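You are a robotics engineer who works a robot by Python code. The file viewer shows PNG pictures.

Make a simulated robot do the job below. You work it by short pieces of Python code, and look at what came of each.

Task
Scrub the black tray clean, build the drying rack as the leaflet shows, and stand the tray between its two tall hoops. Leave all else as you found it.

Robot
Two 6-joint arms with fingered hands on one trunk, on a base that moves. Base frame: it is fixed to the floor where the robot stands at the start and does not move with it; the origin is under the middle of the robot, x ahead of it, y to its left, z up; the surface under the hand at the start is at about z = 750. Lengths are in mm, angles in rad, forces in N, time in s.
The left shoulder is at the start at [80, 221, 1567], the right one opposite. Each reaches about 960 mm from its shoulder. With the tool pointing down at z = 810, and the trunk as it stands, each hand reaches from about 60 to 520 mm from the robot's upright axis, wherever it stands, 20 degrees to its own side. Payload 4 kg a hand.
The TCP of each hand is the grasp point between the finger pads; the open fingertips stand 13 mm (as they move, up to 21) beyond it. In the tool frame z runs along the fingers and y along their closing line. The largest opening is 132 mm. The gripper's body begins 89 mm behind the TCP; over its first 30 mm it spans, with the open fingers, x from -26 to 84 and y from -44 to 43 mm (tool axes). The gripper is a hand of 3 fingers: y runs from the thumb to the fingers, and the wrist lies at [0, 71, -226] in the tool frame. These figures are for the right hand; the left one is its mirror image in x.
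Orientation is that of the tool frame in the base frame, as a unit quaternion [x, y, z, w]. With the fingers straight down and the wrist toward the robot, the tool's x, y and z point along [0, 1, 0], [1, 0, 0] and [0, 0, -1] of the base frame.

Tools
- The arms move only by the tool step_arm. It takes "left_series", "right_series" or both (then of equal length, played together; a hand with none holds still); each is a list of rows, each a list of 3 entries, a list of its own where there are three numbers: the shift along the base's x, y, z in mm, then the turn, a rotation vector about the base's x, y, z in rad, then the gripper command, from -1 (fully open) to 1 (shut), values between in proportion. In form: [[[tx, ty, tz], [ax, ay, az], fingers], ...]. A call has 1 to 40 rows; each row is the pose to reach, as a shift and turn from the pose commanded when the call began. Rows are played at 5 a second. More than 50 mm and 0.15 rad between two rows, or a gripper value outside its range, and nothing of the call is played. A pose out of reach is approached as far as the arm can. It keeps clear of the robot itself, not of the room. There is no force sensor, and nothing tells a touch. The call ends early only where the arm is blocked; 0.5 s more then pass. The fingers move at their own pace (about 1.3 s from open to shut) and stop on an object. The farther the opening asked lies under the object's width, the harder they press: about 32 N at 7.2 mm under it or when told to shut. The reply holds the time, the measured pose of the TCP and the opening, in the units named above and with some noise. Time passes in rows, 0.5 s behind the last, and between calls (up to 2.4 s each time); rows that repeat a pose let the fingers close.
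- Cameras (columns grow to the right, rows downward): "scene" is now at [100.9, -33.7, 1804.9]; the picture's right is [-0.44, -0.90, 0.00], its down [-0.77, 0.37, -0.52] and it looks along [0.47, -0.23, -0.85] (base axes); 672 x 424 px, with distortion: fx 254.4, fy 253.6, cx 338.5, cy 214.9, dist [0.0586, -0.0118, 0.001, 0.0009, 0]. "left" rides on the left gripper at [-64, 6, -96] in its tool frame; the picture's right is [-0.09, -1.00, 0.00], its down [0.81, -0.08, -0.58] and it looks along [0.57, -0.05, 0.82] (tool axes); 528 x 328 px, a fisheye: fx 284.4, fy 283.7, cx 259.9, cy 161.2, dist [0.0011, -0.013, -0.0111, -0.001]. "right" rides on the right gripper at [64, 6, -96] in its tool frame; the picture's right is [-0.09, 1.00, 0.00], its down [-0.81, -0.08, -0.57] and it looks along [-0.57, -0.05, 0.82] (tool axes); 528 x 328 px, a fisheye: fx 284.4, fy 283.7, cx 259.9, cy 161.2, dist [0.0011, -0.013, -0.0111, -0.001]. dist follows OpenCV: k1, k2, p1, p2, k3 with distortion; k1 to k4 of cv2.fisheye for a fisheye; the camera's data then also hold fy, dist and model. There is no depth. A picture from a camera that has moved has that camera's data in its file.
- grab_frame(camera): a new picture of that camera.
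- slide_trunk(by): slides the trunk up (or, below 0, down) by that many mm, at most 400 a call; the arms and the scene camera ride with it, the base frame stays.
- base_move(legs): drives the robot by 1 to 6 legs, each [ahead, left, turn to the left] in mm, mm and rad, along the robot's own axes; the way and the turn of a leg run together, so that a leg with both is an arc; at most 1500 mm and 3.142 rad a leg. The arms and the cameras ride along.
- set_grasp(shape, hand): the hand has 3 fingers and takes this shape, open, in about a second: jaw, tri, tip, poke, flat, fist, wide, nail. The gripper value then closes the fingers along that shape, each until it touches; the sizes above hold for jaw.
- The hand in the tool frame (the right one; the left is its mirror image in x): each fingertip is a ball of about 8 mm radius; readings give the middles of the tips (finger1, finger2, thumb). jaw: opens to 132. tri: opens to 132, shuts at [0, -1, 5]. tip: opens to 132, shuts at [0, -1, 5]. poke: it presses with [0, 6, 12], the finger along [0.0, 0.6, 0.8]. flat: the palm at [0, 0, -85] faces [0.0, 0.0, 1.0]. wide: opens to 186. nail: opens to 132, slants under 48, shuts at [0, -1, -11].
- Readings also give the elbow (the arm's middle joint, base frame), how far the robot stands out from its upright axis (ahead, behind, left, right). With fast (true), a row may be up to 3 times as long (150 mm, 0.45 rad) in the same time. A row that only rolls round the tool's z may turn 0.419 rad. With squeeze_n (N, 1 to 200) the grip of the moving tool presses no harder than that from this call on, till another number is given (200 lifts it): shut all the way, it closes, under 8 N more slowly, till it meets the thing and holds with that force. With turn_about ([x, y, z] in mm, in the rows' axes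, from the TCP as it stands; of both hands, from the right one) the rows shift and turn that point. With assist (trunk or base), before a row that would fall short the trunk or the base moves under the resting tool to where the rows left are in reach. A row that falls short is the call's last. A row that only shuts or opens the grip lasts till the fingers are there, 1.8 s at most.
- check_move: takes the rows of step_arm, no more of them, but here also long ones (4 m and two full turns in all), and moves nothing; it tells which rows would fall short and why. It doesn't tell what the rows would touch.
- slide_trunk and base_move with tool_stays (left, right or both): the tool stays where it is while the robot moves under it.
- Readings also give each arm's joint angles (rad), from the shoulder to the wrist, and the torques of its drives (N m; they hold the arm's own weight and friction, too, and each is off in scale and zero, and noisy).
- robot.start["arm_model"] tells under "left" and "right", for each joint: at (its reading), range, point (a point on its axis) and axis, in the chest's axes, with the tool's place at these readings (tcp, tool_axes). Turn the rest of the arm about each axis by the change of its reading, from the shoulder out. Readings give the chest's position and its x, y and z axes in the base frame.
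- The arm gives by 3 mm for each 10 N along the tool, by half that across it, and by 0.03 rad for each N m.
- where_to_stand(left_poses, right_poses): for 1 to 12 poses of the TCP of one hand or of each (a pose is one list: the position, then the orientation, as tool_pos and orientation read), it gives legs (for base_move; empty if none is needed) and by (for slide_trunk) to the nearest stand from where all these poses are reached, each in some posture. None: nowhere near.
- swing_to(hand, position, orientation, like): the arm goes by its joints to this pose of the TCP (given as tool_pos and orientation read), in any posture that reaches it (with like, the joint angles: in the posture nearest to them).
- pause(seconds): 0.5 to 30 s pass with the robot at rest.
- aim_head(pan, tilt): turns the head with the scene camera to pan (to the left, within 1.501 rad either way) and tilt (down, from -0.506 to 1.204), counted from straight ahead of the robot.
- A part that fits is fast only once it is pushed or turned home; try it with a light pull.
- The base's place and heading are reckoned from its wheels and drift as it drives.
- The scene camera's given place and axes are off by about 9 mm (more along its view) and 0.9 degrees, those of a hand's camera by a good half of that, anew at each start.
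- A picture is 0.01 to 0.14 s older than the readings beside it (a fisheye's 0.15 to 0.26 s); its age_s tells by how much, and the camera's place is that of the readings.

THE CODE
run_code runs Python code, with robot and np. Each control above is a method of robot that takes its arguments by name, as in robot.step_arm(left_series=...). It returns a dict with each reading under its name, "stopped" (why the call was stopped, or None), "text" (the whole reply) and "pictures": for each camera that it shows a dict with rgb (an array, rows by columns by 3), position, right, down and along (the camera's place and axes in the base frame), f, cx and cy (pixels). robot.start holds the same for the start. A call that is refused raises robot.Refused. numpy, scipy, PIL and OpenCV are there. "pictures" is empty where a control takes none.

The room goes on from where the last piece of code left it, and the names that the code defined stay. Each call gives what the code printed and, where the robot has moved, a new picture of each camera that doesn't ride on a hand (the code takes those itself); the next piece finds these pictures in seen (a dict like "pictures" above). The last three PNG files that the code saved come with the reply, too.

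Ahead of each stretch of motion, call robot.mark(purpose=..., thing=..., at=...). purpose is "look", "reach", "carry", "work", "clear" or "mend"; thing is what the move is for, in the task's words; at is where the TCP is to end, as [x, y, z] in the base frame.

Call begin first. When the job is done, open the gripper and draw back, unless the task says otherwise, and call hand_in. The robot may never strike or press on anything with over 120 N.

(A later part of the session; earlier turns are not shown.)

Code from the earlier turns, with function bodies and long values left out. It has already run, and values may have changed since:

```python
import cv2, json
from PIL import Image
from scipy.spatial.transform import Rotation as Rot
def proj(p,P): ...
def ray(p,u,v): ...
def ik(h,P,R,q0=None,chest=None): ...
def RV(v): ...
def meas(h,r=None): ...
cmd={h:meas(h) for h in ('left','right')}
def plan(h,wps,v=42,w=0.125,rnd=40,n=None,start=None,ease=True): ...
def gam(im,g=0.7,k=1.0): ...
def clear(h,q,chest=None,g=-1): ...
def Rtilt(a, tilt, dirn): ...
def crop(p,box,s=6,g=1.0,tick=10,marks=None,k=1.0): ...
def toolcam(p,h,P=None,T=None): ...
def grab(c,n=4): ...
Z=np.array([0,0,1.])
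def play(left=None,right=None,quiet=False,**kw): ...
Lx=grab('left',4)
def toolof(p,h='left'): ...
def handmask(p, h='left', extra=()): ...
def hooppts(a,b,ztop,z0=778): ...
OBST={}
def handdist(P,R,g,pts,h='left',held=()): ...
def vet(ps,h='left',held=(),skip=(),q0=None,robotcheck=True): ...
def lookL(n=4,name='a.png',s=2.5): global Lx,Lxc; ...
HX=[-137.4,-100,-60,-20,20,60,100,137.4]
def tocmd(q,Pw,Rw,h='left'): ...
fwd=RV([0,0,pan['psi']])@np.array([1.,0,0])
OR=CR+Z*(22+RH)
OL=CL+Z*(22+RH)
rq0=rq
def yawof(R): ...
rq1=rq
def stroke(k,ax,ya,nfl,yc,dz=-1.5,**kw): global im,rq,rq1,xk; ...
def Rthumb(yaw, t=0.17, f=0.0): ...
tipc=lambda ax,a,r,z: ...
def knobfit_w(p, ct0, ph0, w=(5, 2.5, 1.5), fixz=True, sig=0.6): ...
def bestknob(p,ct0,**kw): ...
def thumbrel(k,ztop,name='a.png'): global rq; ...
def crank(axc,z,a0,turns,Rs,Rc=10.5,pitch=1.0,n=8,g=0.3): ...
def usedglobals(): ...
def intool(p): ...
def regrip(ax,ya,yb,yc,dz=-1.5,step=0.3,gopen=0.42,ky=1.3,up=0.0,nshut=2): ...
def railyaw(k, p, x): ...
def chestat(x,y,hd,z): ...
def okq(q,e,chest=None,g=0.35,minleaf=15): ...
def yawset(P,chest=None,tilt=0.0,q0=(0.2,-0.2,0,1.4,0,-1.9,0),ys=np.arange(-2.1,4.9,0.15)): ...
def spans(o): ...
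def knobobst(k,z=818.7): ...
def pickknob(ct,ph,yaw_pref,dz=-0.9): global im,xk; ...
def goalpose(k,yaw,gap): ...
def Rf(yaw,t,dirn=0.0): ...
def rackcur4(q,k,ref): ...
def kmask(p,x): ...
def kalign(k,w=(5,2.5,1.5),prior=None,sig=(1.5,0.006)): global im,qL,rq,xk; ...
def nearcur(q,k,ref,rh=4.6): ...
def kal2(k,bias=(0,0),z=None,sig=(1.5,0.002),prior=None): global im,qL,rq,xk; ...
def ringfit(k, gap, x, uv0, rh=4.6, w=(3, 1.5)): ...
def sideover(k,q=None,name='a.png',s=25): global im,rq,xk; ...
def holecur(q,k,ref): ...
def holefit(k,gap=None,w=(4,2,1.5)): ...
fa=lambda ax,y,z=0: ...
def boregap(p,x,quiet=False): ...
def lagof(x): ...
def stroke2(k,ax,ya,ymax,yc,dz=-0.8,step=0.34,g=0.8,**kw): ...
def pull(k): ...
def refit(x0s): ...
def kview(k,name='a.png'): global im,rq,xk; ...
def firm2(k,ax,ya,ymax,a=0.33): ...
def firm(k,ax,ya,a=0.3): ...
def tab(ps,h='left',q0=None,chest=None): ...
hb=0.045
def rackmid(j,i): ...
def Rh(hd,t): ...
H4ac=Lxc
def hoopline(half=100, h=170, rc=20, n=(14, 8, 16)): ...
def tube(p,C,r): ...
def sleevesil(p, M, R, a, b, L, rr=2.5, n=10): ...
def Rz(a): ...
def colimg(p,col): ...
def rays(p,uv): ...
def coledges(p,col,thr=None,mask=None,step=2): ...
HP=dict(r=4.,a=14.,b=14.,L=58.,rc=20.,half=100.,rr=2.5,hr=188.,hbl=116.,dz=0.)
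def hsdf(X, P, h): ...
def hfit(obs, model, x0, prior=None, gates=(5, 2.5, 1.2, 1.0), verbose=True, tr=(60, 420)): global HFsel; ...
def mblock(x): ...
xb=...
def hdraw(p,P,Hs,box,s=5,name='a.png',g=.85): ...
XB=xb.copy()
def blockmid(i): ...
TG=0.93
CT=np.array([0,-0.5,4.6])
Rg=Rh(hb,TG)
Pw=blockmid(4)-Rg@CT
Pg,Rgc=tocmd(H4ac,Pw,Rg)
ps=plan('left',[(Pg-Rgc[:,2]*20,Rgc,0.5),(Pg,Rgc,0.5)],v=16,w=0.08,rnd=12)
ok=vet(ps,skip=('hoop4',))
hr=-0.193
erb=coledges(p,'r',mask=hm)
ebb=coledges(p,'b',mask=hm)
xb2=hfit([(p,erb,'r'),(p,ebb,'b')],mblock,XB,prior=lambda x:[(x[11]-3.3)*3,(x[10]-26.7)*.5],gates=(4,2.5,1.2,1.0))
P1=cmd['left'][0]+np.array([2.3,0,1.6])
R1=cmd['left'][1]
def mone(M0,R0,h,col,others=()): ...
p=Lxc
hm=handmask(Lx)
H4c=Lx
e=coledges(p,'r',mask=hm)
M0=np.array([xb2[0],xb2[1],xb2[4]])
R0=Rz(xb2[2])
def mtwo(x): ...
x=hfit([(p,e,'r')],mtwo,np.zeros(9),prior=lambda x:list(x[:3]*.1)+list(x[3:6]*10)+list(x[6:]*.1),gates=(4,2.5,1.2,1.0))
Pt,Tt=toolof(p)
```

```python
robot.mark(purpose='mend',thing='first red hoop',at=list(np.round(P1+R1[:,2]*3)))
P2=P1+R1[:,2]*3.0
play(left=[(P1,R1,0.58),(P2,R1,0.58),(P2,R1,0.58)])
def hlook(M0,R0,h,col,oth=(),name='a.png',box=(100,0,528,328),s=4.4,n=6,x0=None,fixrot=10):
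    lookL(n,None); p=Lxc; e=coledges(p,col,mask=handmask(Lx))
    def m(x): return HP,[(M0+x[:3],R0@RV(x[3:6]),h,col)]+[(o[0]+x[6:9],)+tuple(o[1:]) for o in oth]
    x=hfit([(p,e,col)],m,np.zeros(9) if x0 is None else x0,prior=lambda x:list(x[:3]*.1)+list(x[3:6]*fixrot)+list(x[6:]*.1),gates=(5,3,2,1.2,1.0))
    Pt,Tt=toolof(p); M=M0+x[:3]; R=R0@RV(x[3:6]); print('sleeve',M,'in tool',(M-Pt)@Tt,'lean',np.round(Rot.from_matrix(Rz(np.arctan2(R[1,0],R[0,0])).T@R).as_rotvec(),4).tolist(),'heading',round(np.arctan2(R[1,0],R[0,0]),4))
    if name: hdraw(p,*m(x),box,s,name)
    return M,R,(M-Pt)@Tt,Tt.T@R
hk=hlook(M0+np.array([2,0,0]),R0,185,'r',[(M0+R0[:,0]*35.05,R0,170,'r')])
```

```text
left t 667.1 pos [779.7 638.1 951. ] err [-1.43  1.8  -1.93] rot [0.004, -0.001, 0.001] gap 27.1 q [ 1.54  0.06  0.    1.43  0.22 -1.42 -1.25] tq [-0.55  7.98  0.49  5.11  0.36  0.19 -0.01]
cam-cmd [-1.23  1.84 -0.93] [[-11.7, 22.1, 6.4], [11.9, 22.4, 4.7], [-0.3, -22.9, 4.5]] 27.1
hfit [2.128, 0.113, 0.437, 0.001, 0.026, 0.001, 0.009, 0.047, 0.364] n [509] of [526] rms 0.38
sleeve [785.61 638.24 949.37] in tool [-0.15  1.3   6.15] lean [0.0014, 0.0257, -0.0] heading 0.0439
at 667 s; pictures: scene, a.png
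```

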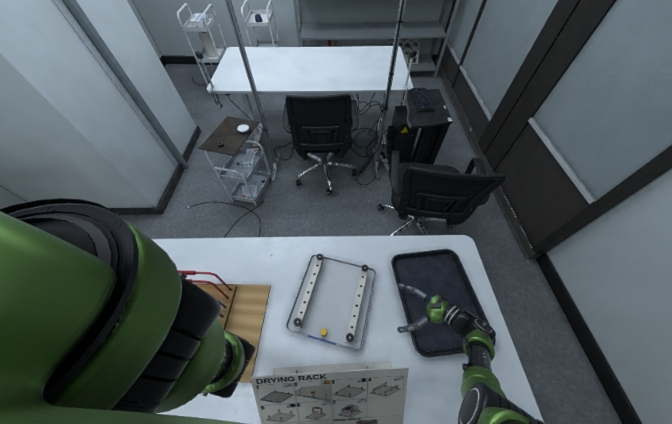

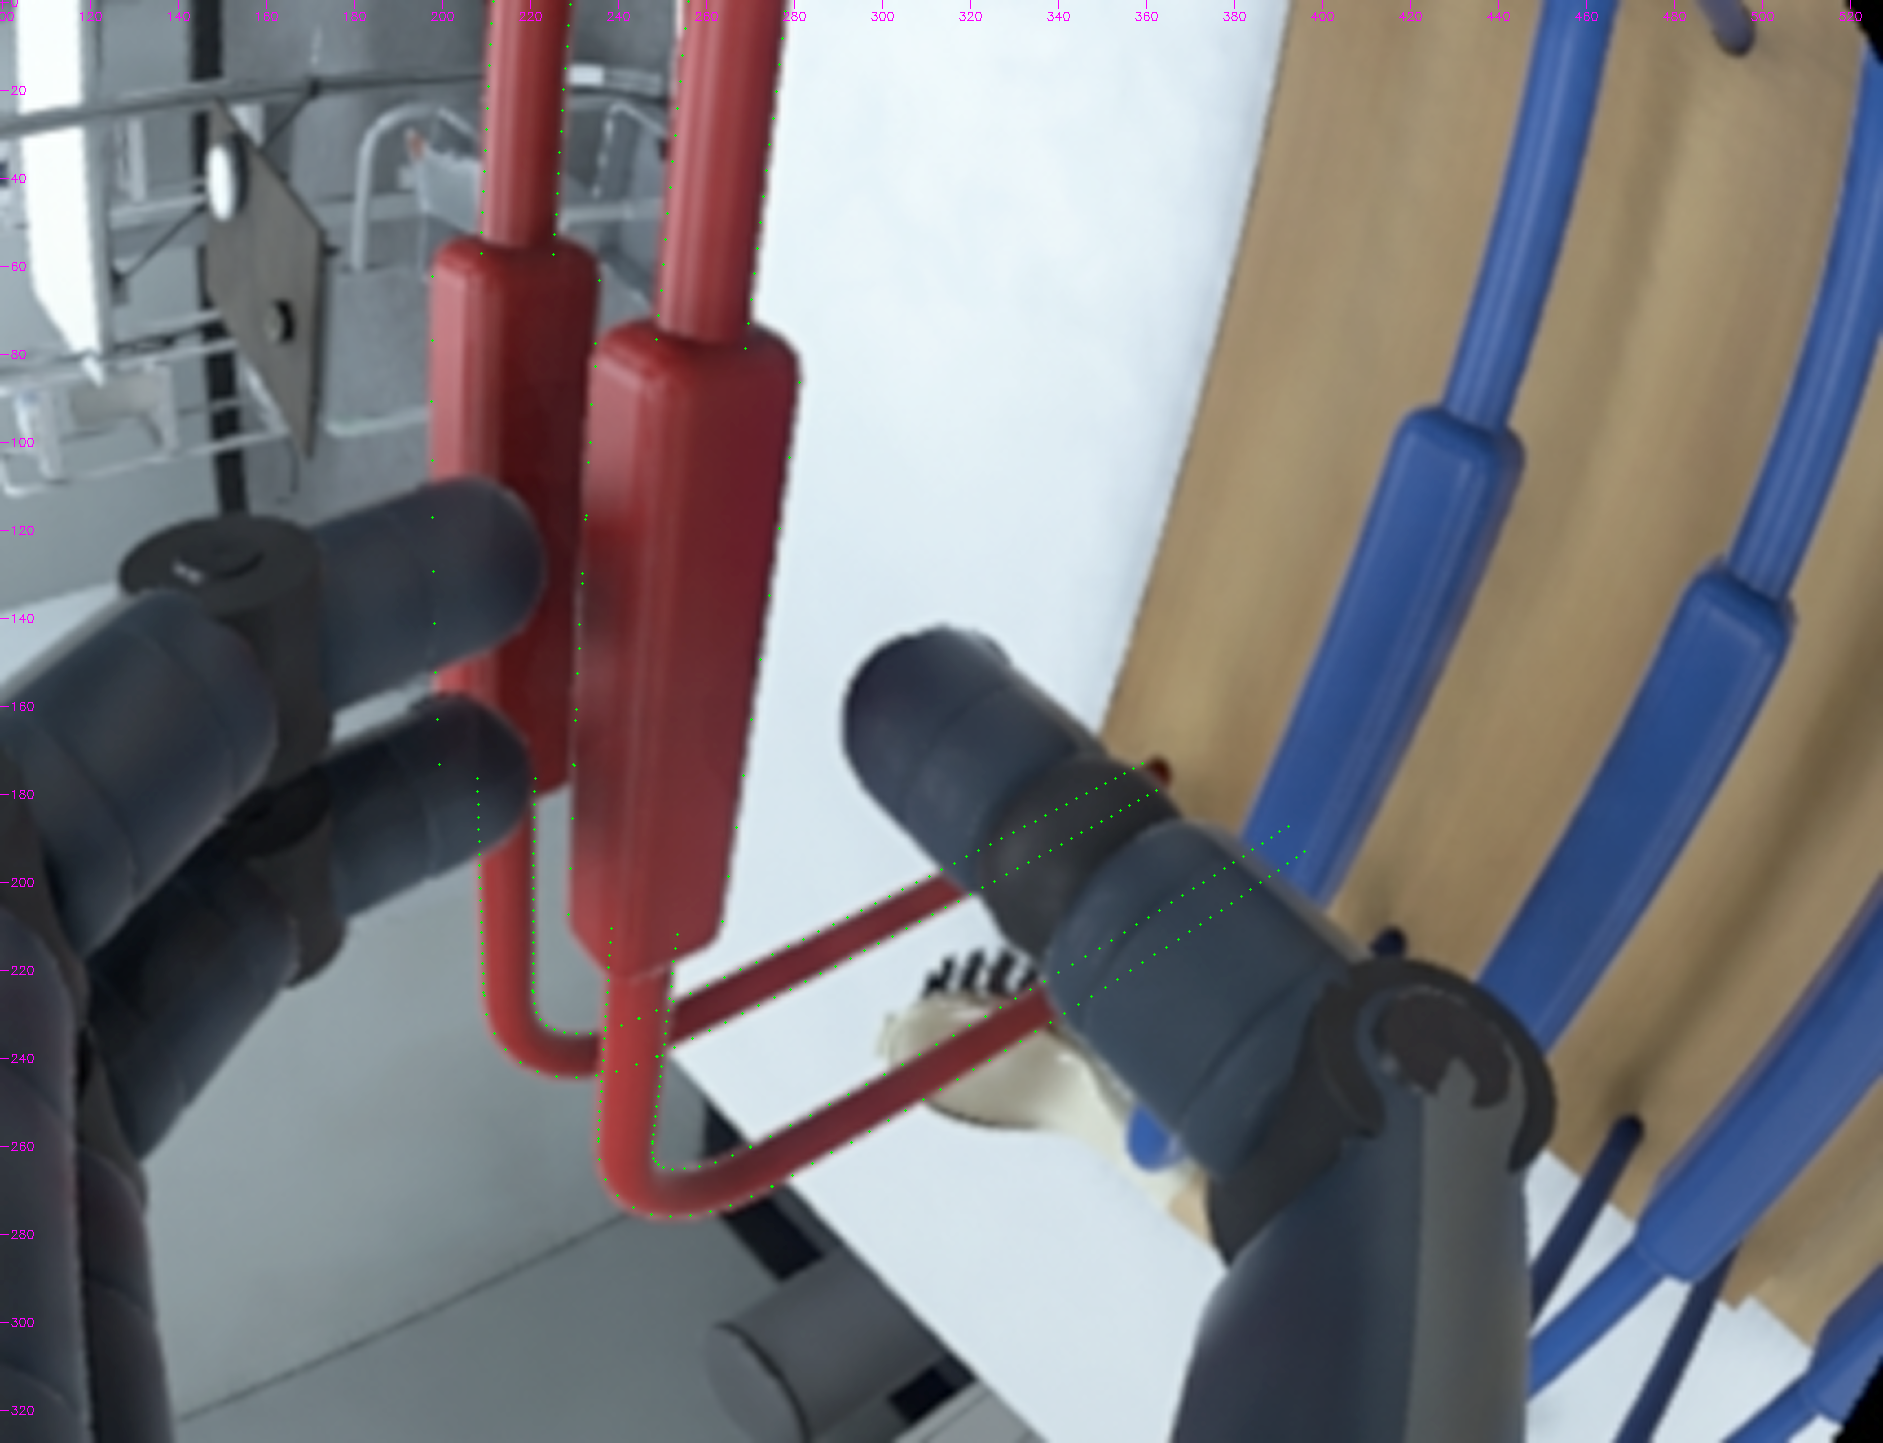

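```python
P3=P2+np.array([4.2,0.2,-1.0])
robot.mark(purpose='reach',thing='first red hoop',at=list(np.round(P3)))
play(left=[(P3,R1,0.6),(P3,R1,0.6),(P3,R1,1.0)],squeeze_n=9)
hk=hlook(hk[0],hk[1],185,'r',[(M0+R0[:,0]*35.05,R0,170,'r')])
```

```text
left t 669.1 pos [783.6 638.3 950.3] err [-1.73  1.8  -1.63] rot [0.005, -0.002, -0.0] gap 8.3 q [ 1.53  0.06  0.    1.43  0.22 -1.41 -1.24] tq [-0.19  7.91  0.56  5.54  0.48  0.18 -0.05]
cam-cmd [-0.42  1.3  -2.27] [[-12.1, 7.1, 2.9], [12.0, 6.0, 2.9], [0.2, -6.5, 1.1]] 8.3
hfit [-8.778, -0.546, 8.525, -0.048, -0.063, -0.047, -0.627, -0.118, 0.064] n [311] of [415] rms 0.42
sleeve [776.83 637.7  957.9 ] in tool [  0.25   1.81 -11.39] lean [-0.0462, -0.0382, -0.0009] heading -0.0013
at 669 s; pictures: scene, a.png
```

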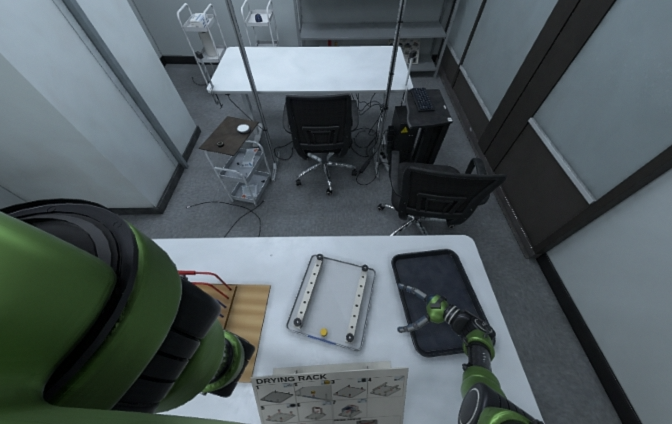

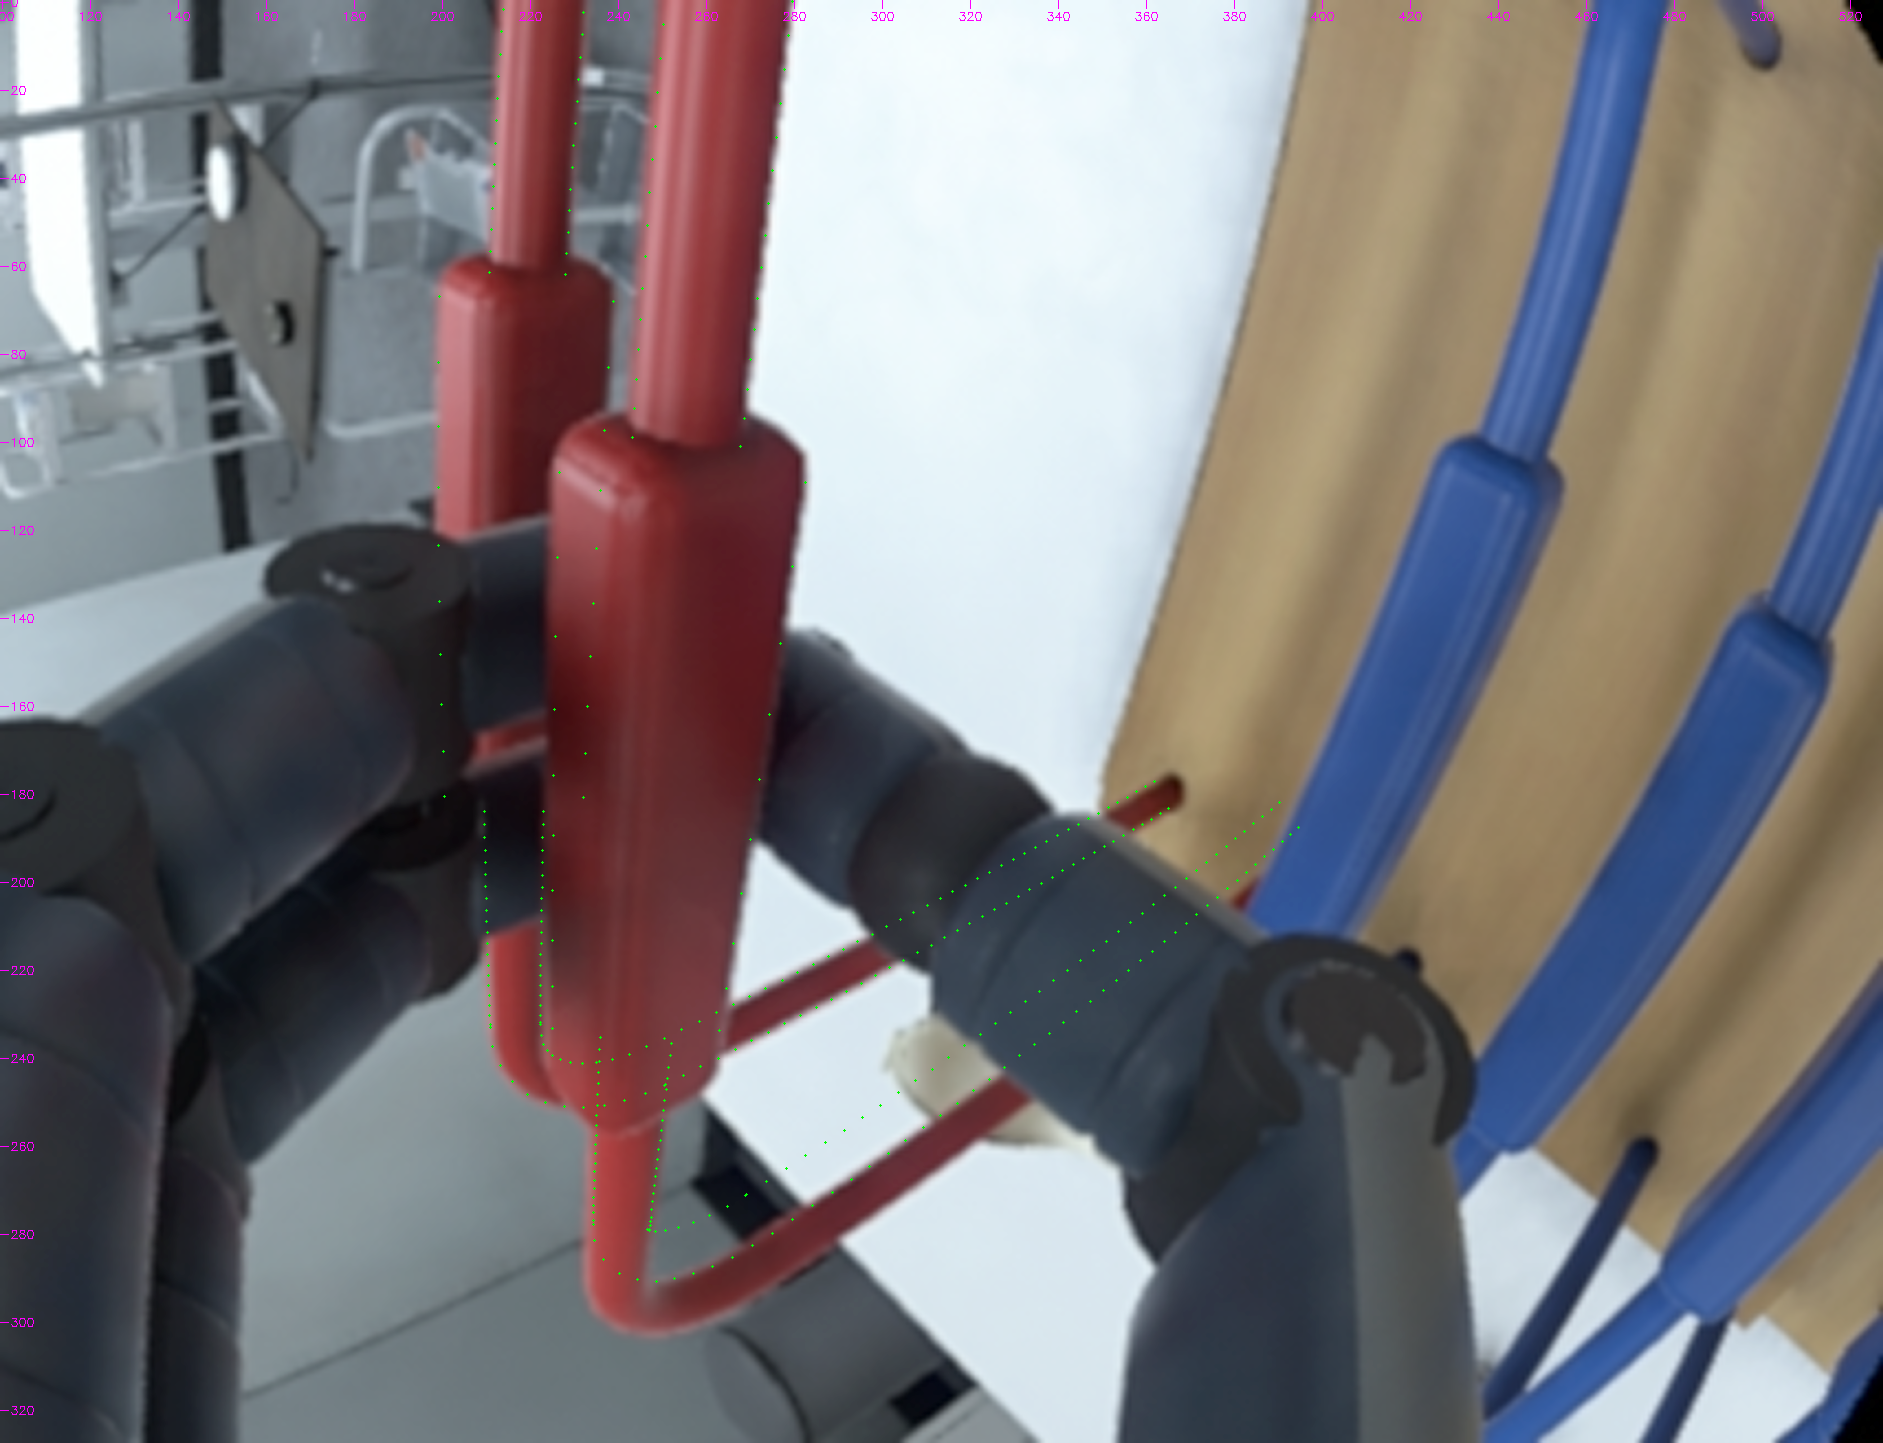

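```python
p=Lxc; e=coledges(p,'r',mask=handmask(Lx)); Mb=blockmid(4)
def m(x): return HP,[(M0+x[:3],R0@RV(x[3:6]),185,'r'),(M0+R0[:,0]*35.05+x[6:9],R0,170,'r')]
best=None
for rx in (-0.02,0.02,0.06):
    for dz in (4,9):
        x=hfit([(p,e,'r')],m,[-5,0,dz,rx,-0.03,-0.03,-.6,-.1,0],prior=lambda x:list(x[:3]*.02)+list(x[3:6]*2)+list(x[6:]*.1),gates=(9,6,3,2,1.2,1.0))
        n=len(HFsel[0][1])
        if best is None or n>best[0]: best=(n,x)
x=best[1]; M=M0+x[:3]; R=R0@RV(x[3:6]); Pt,Tt=toolof(p); print(M,(M-Pt)@Tt)
for s in (1,-1): print('leg',s,(M+R@np.array([0,100*s,-170.])-(M0+R0@np.array([0,100*s,-170.])))@R0)
a=hdraw(p,*m(x),(100,0,528,328),3.2,None)
sc=grab('scene',6); b=crop(sc,(165,255,285,385),5,.8,20)
Image.fromarray(a).save('a.png'); Image.fromarray(b).save('b.png')
```

```text
hfit [-6.65, -0.541, 10.698, -0.01, -0.024, -0.003, -0.58, -0.095, 0.038] n [397] of [415] rms 0.44
hfit [-6.65, -0.541, 10.698, -0.01, -0.024, -0.003, -0.58, -0.095, 0.038] n [397] of [415] rms 0.44
hfit [-6.65, -0.541, 10.698, -0.01, -0.024, -0.003, -0.58, -0.095, 0.038] n [397] of [415] rms 0.44
hfit [-6.65, -0.541, 10.698, -0.01, -0.024, -0.003, -0.58, -0.095, 0.038] n [397] of [415] rms 0.44
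hfit [-6.65, -0.541, 10.698, -0.01, -0.024, -0.003, -0.58, -0.095, 0.038] n [397] of [415] rms 0.44
hfit [-6.65, -0.541, 10.698, -0.01, -0.024, -0.003, -0.58, -0.095, 0.038] n [397] of [415] rms 0.44
[774.83 637.59 959.63] [  0.23   2.02 -14.03]
leg 1 [-2.36 -1.97  9.75]
leg -1 [-2.99 -1.96 11.75]
at 669 s; pictures: a.png, b.png
```

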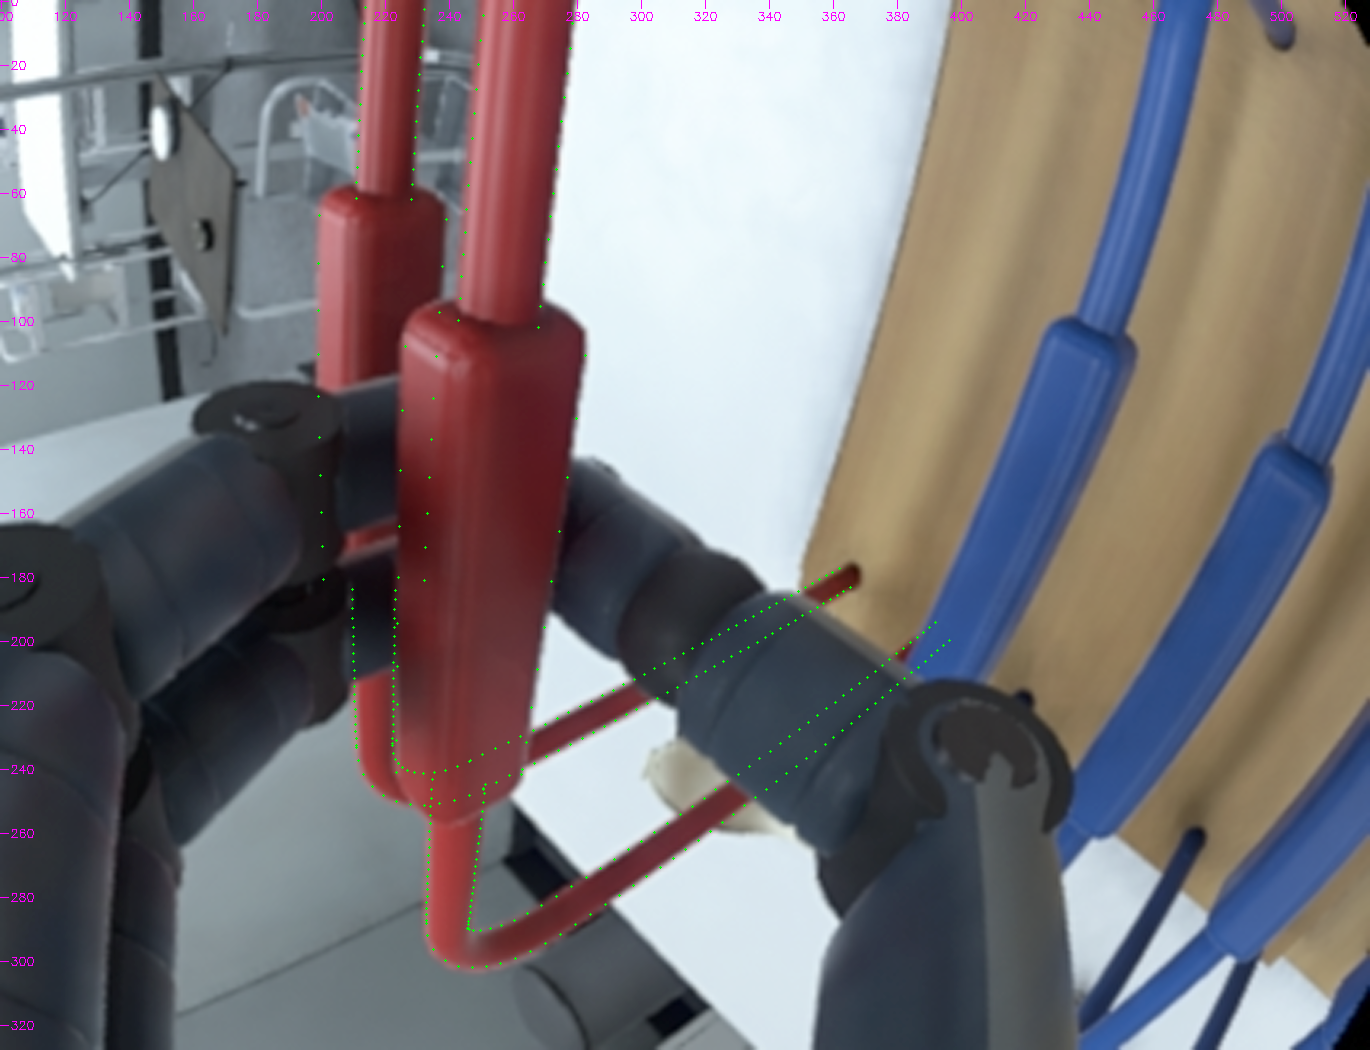

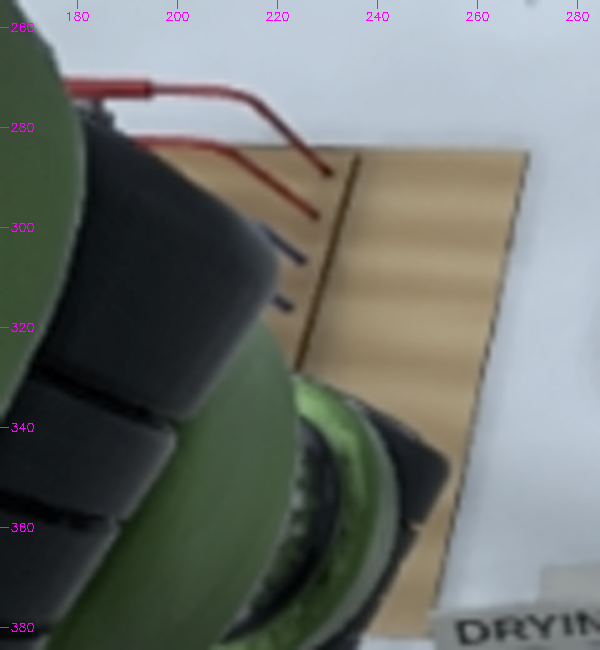

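```python
def iks(h,P,R,chest=None,seeds=None):
    out=[]
    for q1 in (-0.3,1.3):
      for q5,q6 in ((0,-1.2),(1.0,-1.0),(-1.0,-1.0),(0,0.8)):
        for q7 in (-2.4,-0.8,0.8,2.4):
            q,e=ik(h,P,R,np.array([q1,0,0,1.5,q5,q6,q7]),chest)
            if e<0.5 and not any(np.abs(q-o).max()<0.05 for o in out): out.append(q)
    return out
def Rt(hd,t): return Rtilt(hd+np.pi,t,hd)   # thumb forward
def rackM(j,red): P=0.5*(OL+OR)+fwd*HX[j]; P[2]=803.7+(171 if red else 101); return P
for nm,M,hd in (('blk4',blockmid(4),hb),('blk5',blockmid(5),hb),('blk0',blockmid(0),hb),('blk3',blockmid(3),hb),('r6',rackM(6,1),hr),('r4',rackM(4,0),hr),('r1',rackM(1,0),hr)):
    for gn,R in (('F0',Rh(hd,0)),('T0',Rt(hd,0)),('F90',Rh(hd,np.pi/2))):
        P=M-R@CT; ss=[q for q in iks('left',P,R) if abs(q[4])<2.2]
        print(nm,gn,[(np.round(q[[0,1,3,4,5,6]],2).tolist(),int(clear('left',q,None,0.7)['leaf'])) for q in ss])
```

```text
blk4 F0 [([1.13, 0.38, 1.11, -0.54, -1.95, -0.91], 200)]
blk4 T0 [([1.38, 0.13, 1.46, 0.63, -1.27, 1.97], 140)]
blk4 F90 [([1.76, 0.15, 0.93, 0.97, -1.18, -1.89], 109), ([1.76, 0.15, 0.93, -2.17, 1.18, 1.25], 109)]
blk5 F0 [([1.09, 0.46, 0.98, -0.5, -1.94, -0.84], 229)]
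blk5 T0 [([1.31, 0.18, 1.39, 0.62, -1.22, 2.03], 148)]
blk5 F90 [([1.67, 0.17, 0.9, 0.99, -1.11, -1.85], 114), ([1.67, 0.17, 0.9, -2.15, 1.11, 1.29], 114)]
blk0 F0 [([1.38, 0.17, 1.19, -0.61, -1.72, -1.05], 142)]
blk0 T0 [([1.71, 0.03, 1.36, 0.71, -1.33, 1.59], 111)]
blk0 F90 []
blk3 F0 [([1.19, 0.37, 0.91, -0.53, -1.75, -0.85], 198)]
blk3 T0 [([1.46, 0.12, 1.26, 0.7, -1.15, 1.78], 131)]
blk3 F90 []
r6 F0 []
r6 T0 [([-0.14, -0.04, 1.73, -0.16, -1.0, -2.89], 127)]
r6 F90 [([-0.3, -0.33, 1.51, -0.72, -0.44, 0.92], 56)]
r4 F0 []
r4 T0 [([-0.2, -0.23, 1.7, -0.24, -0.81, -2.76], 90)]
r4 F90 [([-0.51, -0.38, 1.28, 1.82, 0.45, -1.45], -12), ([-0.51, -0.38, 1.28, -1.32, -0.45, 1.69], -12)]
r1 F0 []
r1 T0 [([-0.39, -0.52, 1.9, -0.42, -0.78, -2.48], 100)]
r1 F90 [([-1.52, -0.51, 1.34, 2.14, 1.13, -0.95], -40), ([-1.52, -0.51, 1.34, -1.01, -1.13, 2.19], -40), ([1.63, -0.76, 1.34, 1.15, -0.99, -2.43], -40), ([1.63, -0.76, 1.34, -1.99, 0.99, 0.71], -40)]
at 669 s; pictures: none, as the robot has not moved
```

```python
def onx(c,u,v,x):
    d=ray(c,u,v); return c['position']+d*(x-c['position'][0])/d[0]
c=toolcam(H4c,'left',np.zeros(3),np.eye(3))
print(H4c['r']['left_fingertips'])
mk=[]
for t in H4c['r']['left_fingertips']:
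    t=np.array(t); v=t-c['position']; v/=np.linalg.norm(v); a=np.cross(v,[0,1,0]); a/=np.linalg.norm(a); b=np.cross(v,a)
    th=np.linspace(0,2*np.pi,40); mk+=list(proj(c,t+7.5*(np.outer(np.cos(th),a)+np.outer(np.sin(th),b))))
Image.fromarray(crop(H4c,(40,90,480,328),4.4,.6,20,mk)).save('a.png')
for nm,u,v,x in (('f1 dip disc',170,129,-21.5),('f1 pip disc',97,183,-22.5),('thumb disc',411,231,-11)):
    print(nm,onx(c,u,v,x))
```

```text
[[-11.9, 13.7, 4.5], [12.5, 13.9, 4.0], [0.5, -11.9, 2.3]]
f1 dip disc [-21.5   27.94 -14.86]
f1 pip disc [-22.5   38.89 -44.47]
thumb disc [-11.   -45.34 -42.79]
at 669 s; pictures: a.png
```

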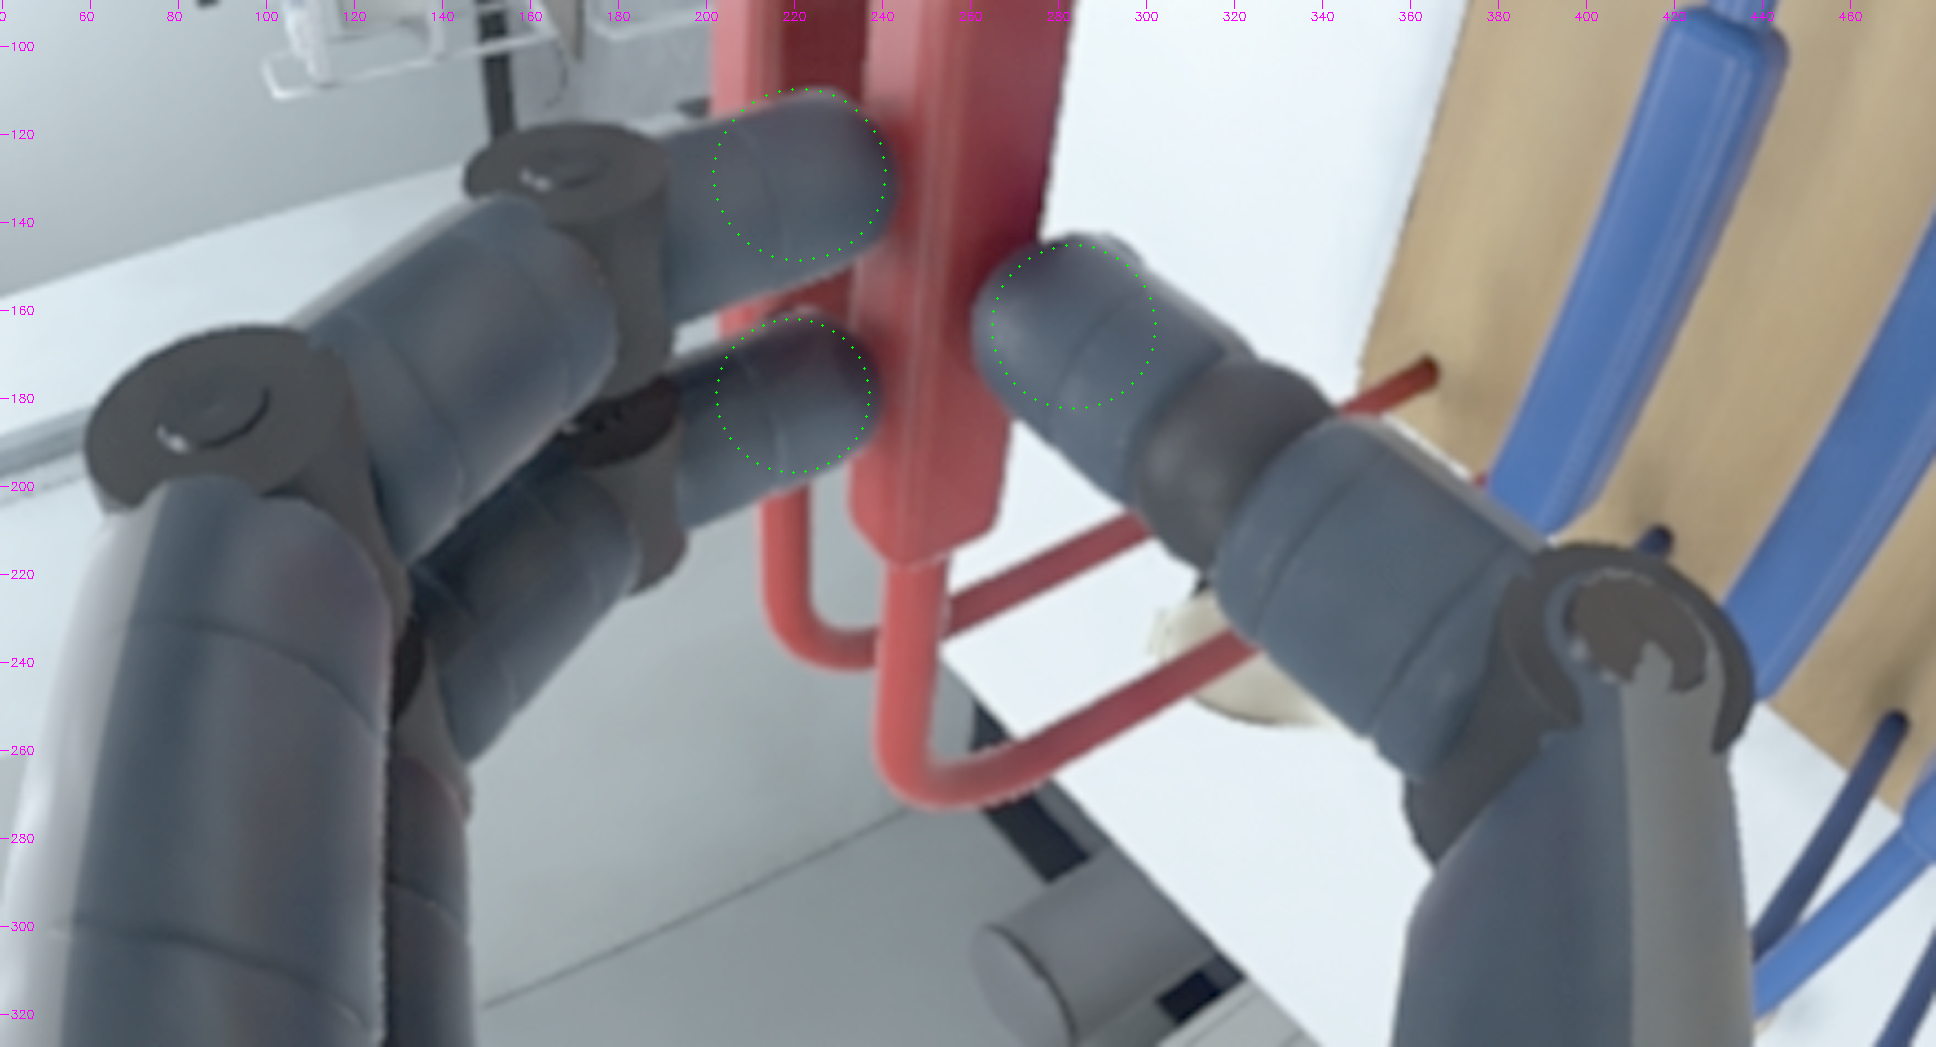

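```python
robot.mark(purpose='mend',thing='first red hoop',at=list(np.round(P3)))
Pq=P3+np.array([-3.0,0,-1.0])
play(left=[(P3,R1,0.88),(P3,R1,0.76),(0.5*(P3+Pq),R1,0.64),(Pq,R1,0.54),(Pq,R1,0.54)])
hk=hlook(M0+np.array([-4,0,0]),R0@RV([0,-0.025,0]),185,'r',[(M0+R0[:,0]*35.05,R0,170,'r')])
```

```text
left t 670.8 pos [780.8 638.7 950.8] err [-1.53  2.2  -0.13] rot [0.005, -0.002, 0.001] gap 29.6 q [ 1.54  0.06  0.    1.43  0.22 -1.41 -1.25] tq [ 0.27  7.69  0.55  5.44  0.38  0.03 -0.09]
cam-cmd [-0.52  2.1  -1.28] [[-12.2, 23.2, 5.2], [12.2, 22.3, 5.0], [-0.7, -23.9, 3.8]] 29.6
hfit [2.562, -1.329, 1.012, -0.007, 0.038, -0.005, -1.129, 0.36, 0.373] n [614] of [632] rms 0.37
sleeve [780.04 636.8  949.95] in tool [-1.72 -0.86 -1.66] lean [-0.0065, 0.0128, 0.0] heading 0.0378
at 671 s; pictures: scene, a.png
```

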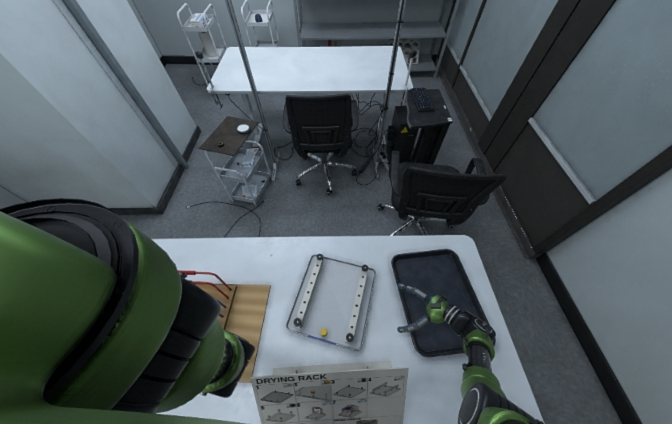

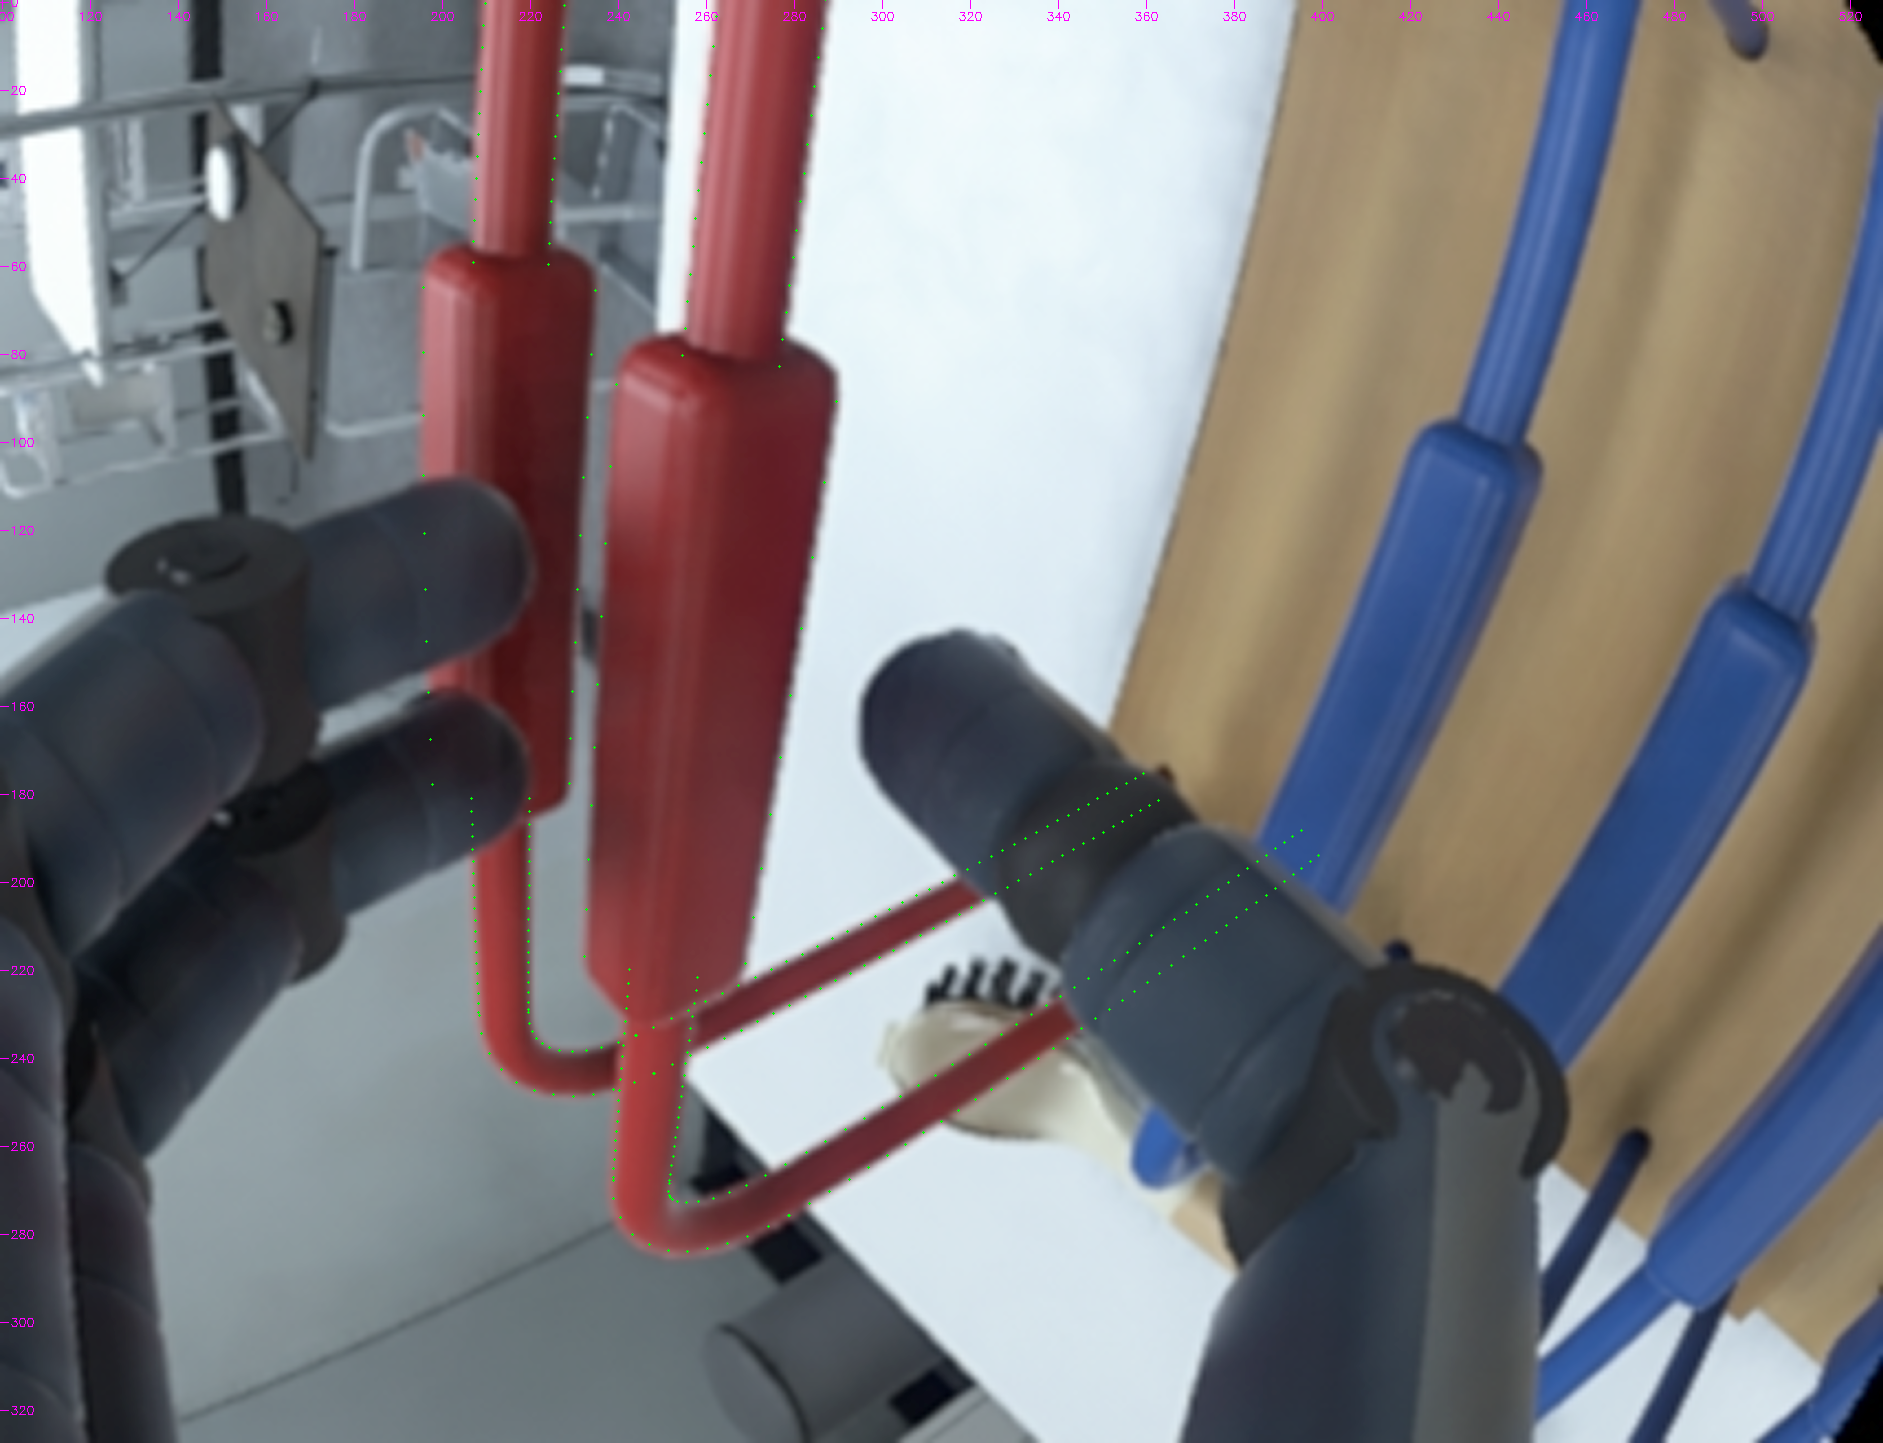

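```python
cand=[]
for k,v in list(globals().items()):
    if isinstance(v,dict) and 'rgb' in v and 'r' in v and v.get('cam')=='right' and isinstance(v['r'],dict) and 'left_tool_pos' in v['r']:
        P,T=meas('left',v['r']); d=P-v['position']; uv=proj(v,P+T@np.array([0,0,-45]))[0]
        cand.append((k,v['r']['t'],int(np.linalg.norm(d)),round(float(abs(d@T[:,0])/np.linalg.norm(d)),2),np.round(uv).tolist(),v['r']['left_finger_gap'],v['r']['left_shape']))
for c in sorted(cand,key=lambda c:-c[3])[:30]: print(c)
```

```text
('rq1', 419.0, 499, 0.98, [307.0, 107.0], 20.5, 'jaw')
('rq0', 354.5, 501, 0.97, [305.0, 110.0], 20.2, 'jaw')
('Rc1', 184.6, 699, 0.87, [437.0, 138.0], 41.2, 'jaw')
('Rzc', 108.9, 300, 0.5, [163.0, 287.0], 7.7, 'jaw')
('rq', 651.6, 310, 0.46, [97.0, 114.0], 19.8, 'jaw')
('R18', 57.2, 556, 0.44, [284660.0, 1740.0], 21.7, 'jaw')
('R19', 63.4, 556, 0.44, [284660.0, 1742.0], 21.2, 'jaw')
('Ra', 76.9, 351, 0.43, [319.0, 303.0], 21.0, 'jaw')
('R20', 69.3, 347, 0.39, [295.0, 300.0], 21.0, 'jaw')
('R20c', 69.3, 353, 0.36, [287.0, 295.0], 21.0, 'jaw')
('qR', 287.2, 488, 0.24, [284660.0, 110.0], 38.4, 'jaw')
('Rc2', 189.9, 428, 0.23, [474.0, 108.0], 25.3, 'jaw')
('Rc3', 191.4, 442, 0.22, [452.0, 78.0], 24.9, 'jaw')
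('ra', 361.4, 497, 0.15, [308.0, 110.0], 21.8, 'jaw')
('Rc', 156.0, 285, 0.14, [264.0, 282.0], 21.7, 'jaw')
('trayR', 156.0, 285, 0.14, [264.0, 282.0], 21.7, 'jaw')
('R8', 156.0, 277, 0.12, [273.0, 288.0], 21.7, 'jaw')
('cam_', 287.2, 728, 0.12, [351.0, 83.0], 38.4, 'jaw')
('Rx', 293.5, 704, 0.06, [312.0, 100.0], 32.5, 'jaw')
('pc', 181.9, 675, 0.06, [480.0, 187.0], 38.0, 'jaw')
('RcT', 293.5, 712, 0.05, [309.0, 100.0], 32.5, 'jaw')
('capR', 200.3, 438, 0.05, [458.0, 92.0], 23.3, 'jaw')
('rc0', 293.5, 711, 0.05, [309.0, 100.0], 32.5, 'jaw')
('Rxc', 293.5, 711, 0.04, [308.0, 100.0], 32.5, 'jaw')
('rq2', 202.3, 443, 0.04, [456.0, 83.0], 0.4, 'jaw')
('rq3', 206.8, 441, 0.04, [453.0, 82.0], 17.0, 'jaw')
('r2', 281.2, 743, 0.04, [457.0, 117.0], 38.4, 'jaw')
('Rx12', 200.3, 436, 0.03, [466.0, 92.0], 23.3, 'jaw')
('Rc4', 193.0, 442, 0.0, [449.0, 76.0], 23.8, 'jaw')
('Rc5', 194.9, 440, 0.0, [458.0, 87.0], 26.9, 'jaw')
at 671 s; pictures: none, as the robot has not moved
```

```python
def profileimg(v,ys=(-90,130),zs=(-290,40),s=4):
    P,T=meas('left',v['r']); yy,zz=np.meshgrid(np.arange(ys[0],ys[1],1/s),np.arange(zs[0],zs[1],1/s))
    X=P+np.stack([0*yy,yy,zz],-1).reshape(-1,3)@T.T; uv=proj(v,X).reshape(yy.shape+(2,)).astype(np.float32)
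    im=cv2.remap(v['rgb'],uv[...,0],uv[...,1],cv2.INTER_CUBIC); im=np.ascontiguousarray(gam(im,.7,1.0))
    for y in range(-80,ys[1],20):
        for z in range(-280,zs[1],20): cv2.circle(im,(int((y-ys[0])*s),int((z-zs[0])*s)),2,(255,0,255) if y and z else (0,255,0),-1)
        cv2.putText(im,str(y),(int((y-ys[0])*s)-12,14),0,.45,(255,0,255),1)
    for z in range(-280,zs[1],20): cv2.putText(im,str(z),(0,int((z-zs[0])*s)+4),0,.45,(255,0,255),1)
    for t in v['r']['left_fingertips']: cv2.circle(im,(int((t[1]-ys[0])*s),int((t[2]-zs[0])*s)),int(7.5*s),(0,255,255),1)
    return im
Image.fromarray(np.hstack([profileimg(rq1),profileimg(rq0)])).save('a.png')
```

```text
at 671 s; pictures: a.png
```

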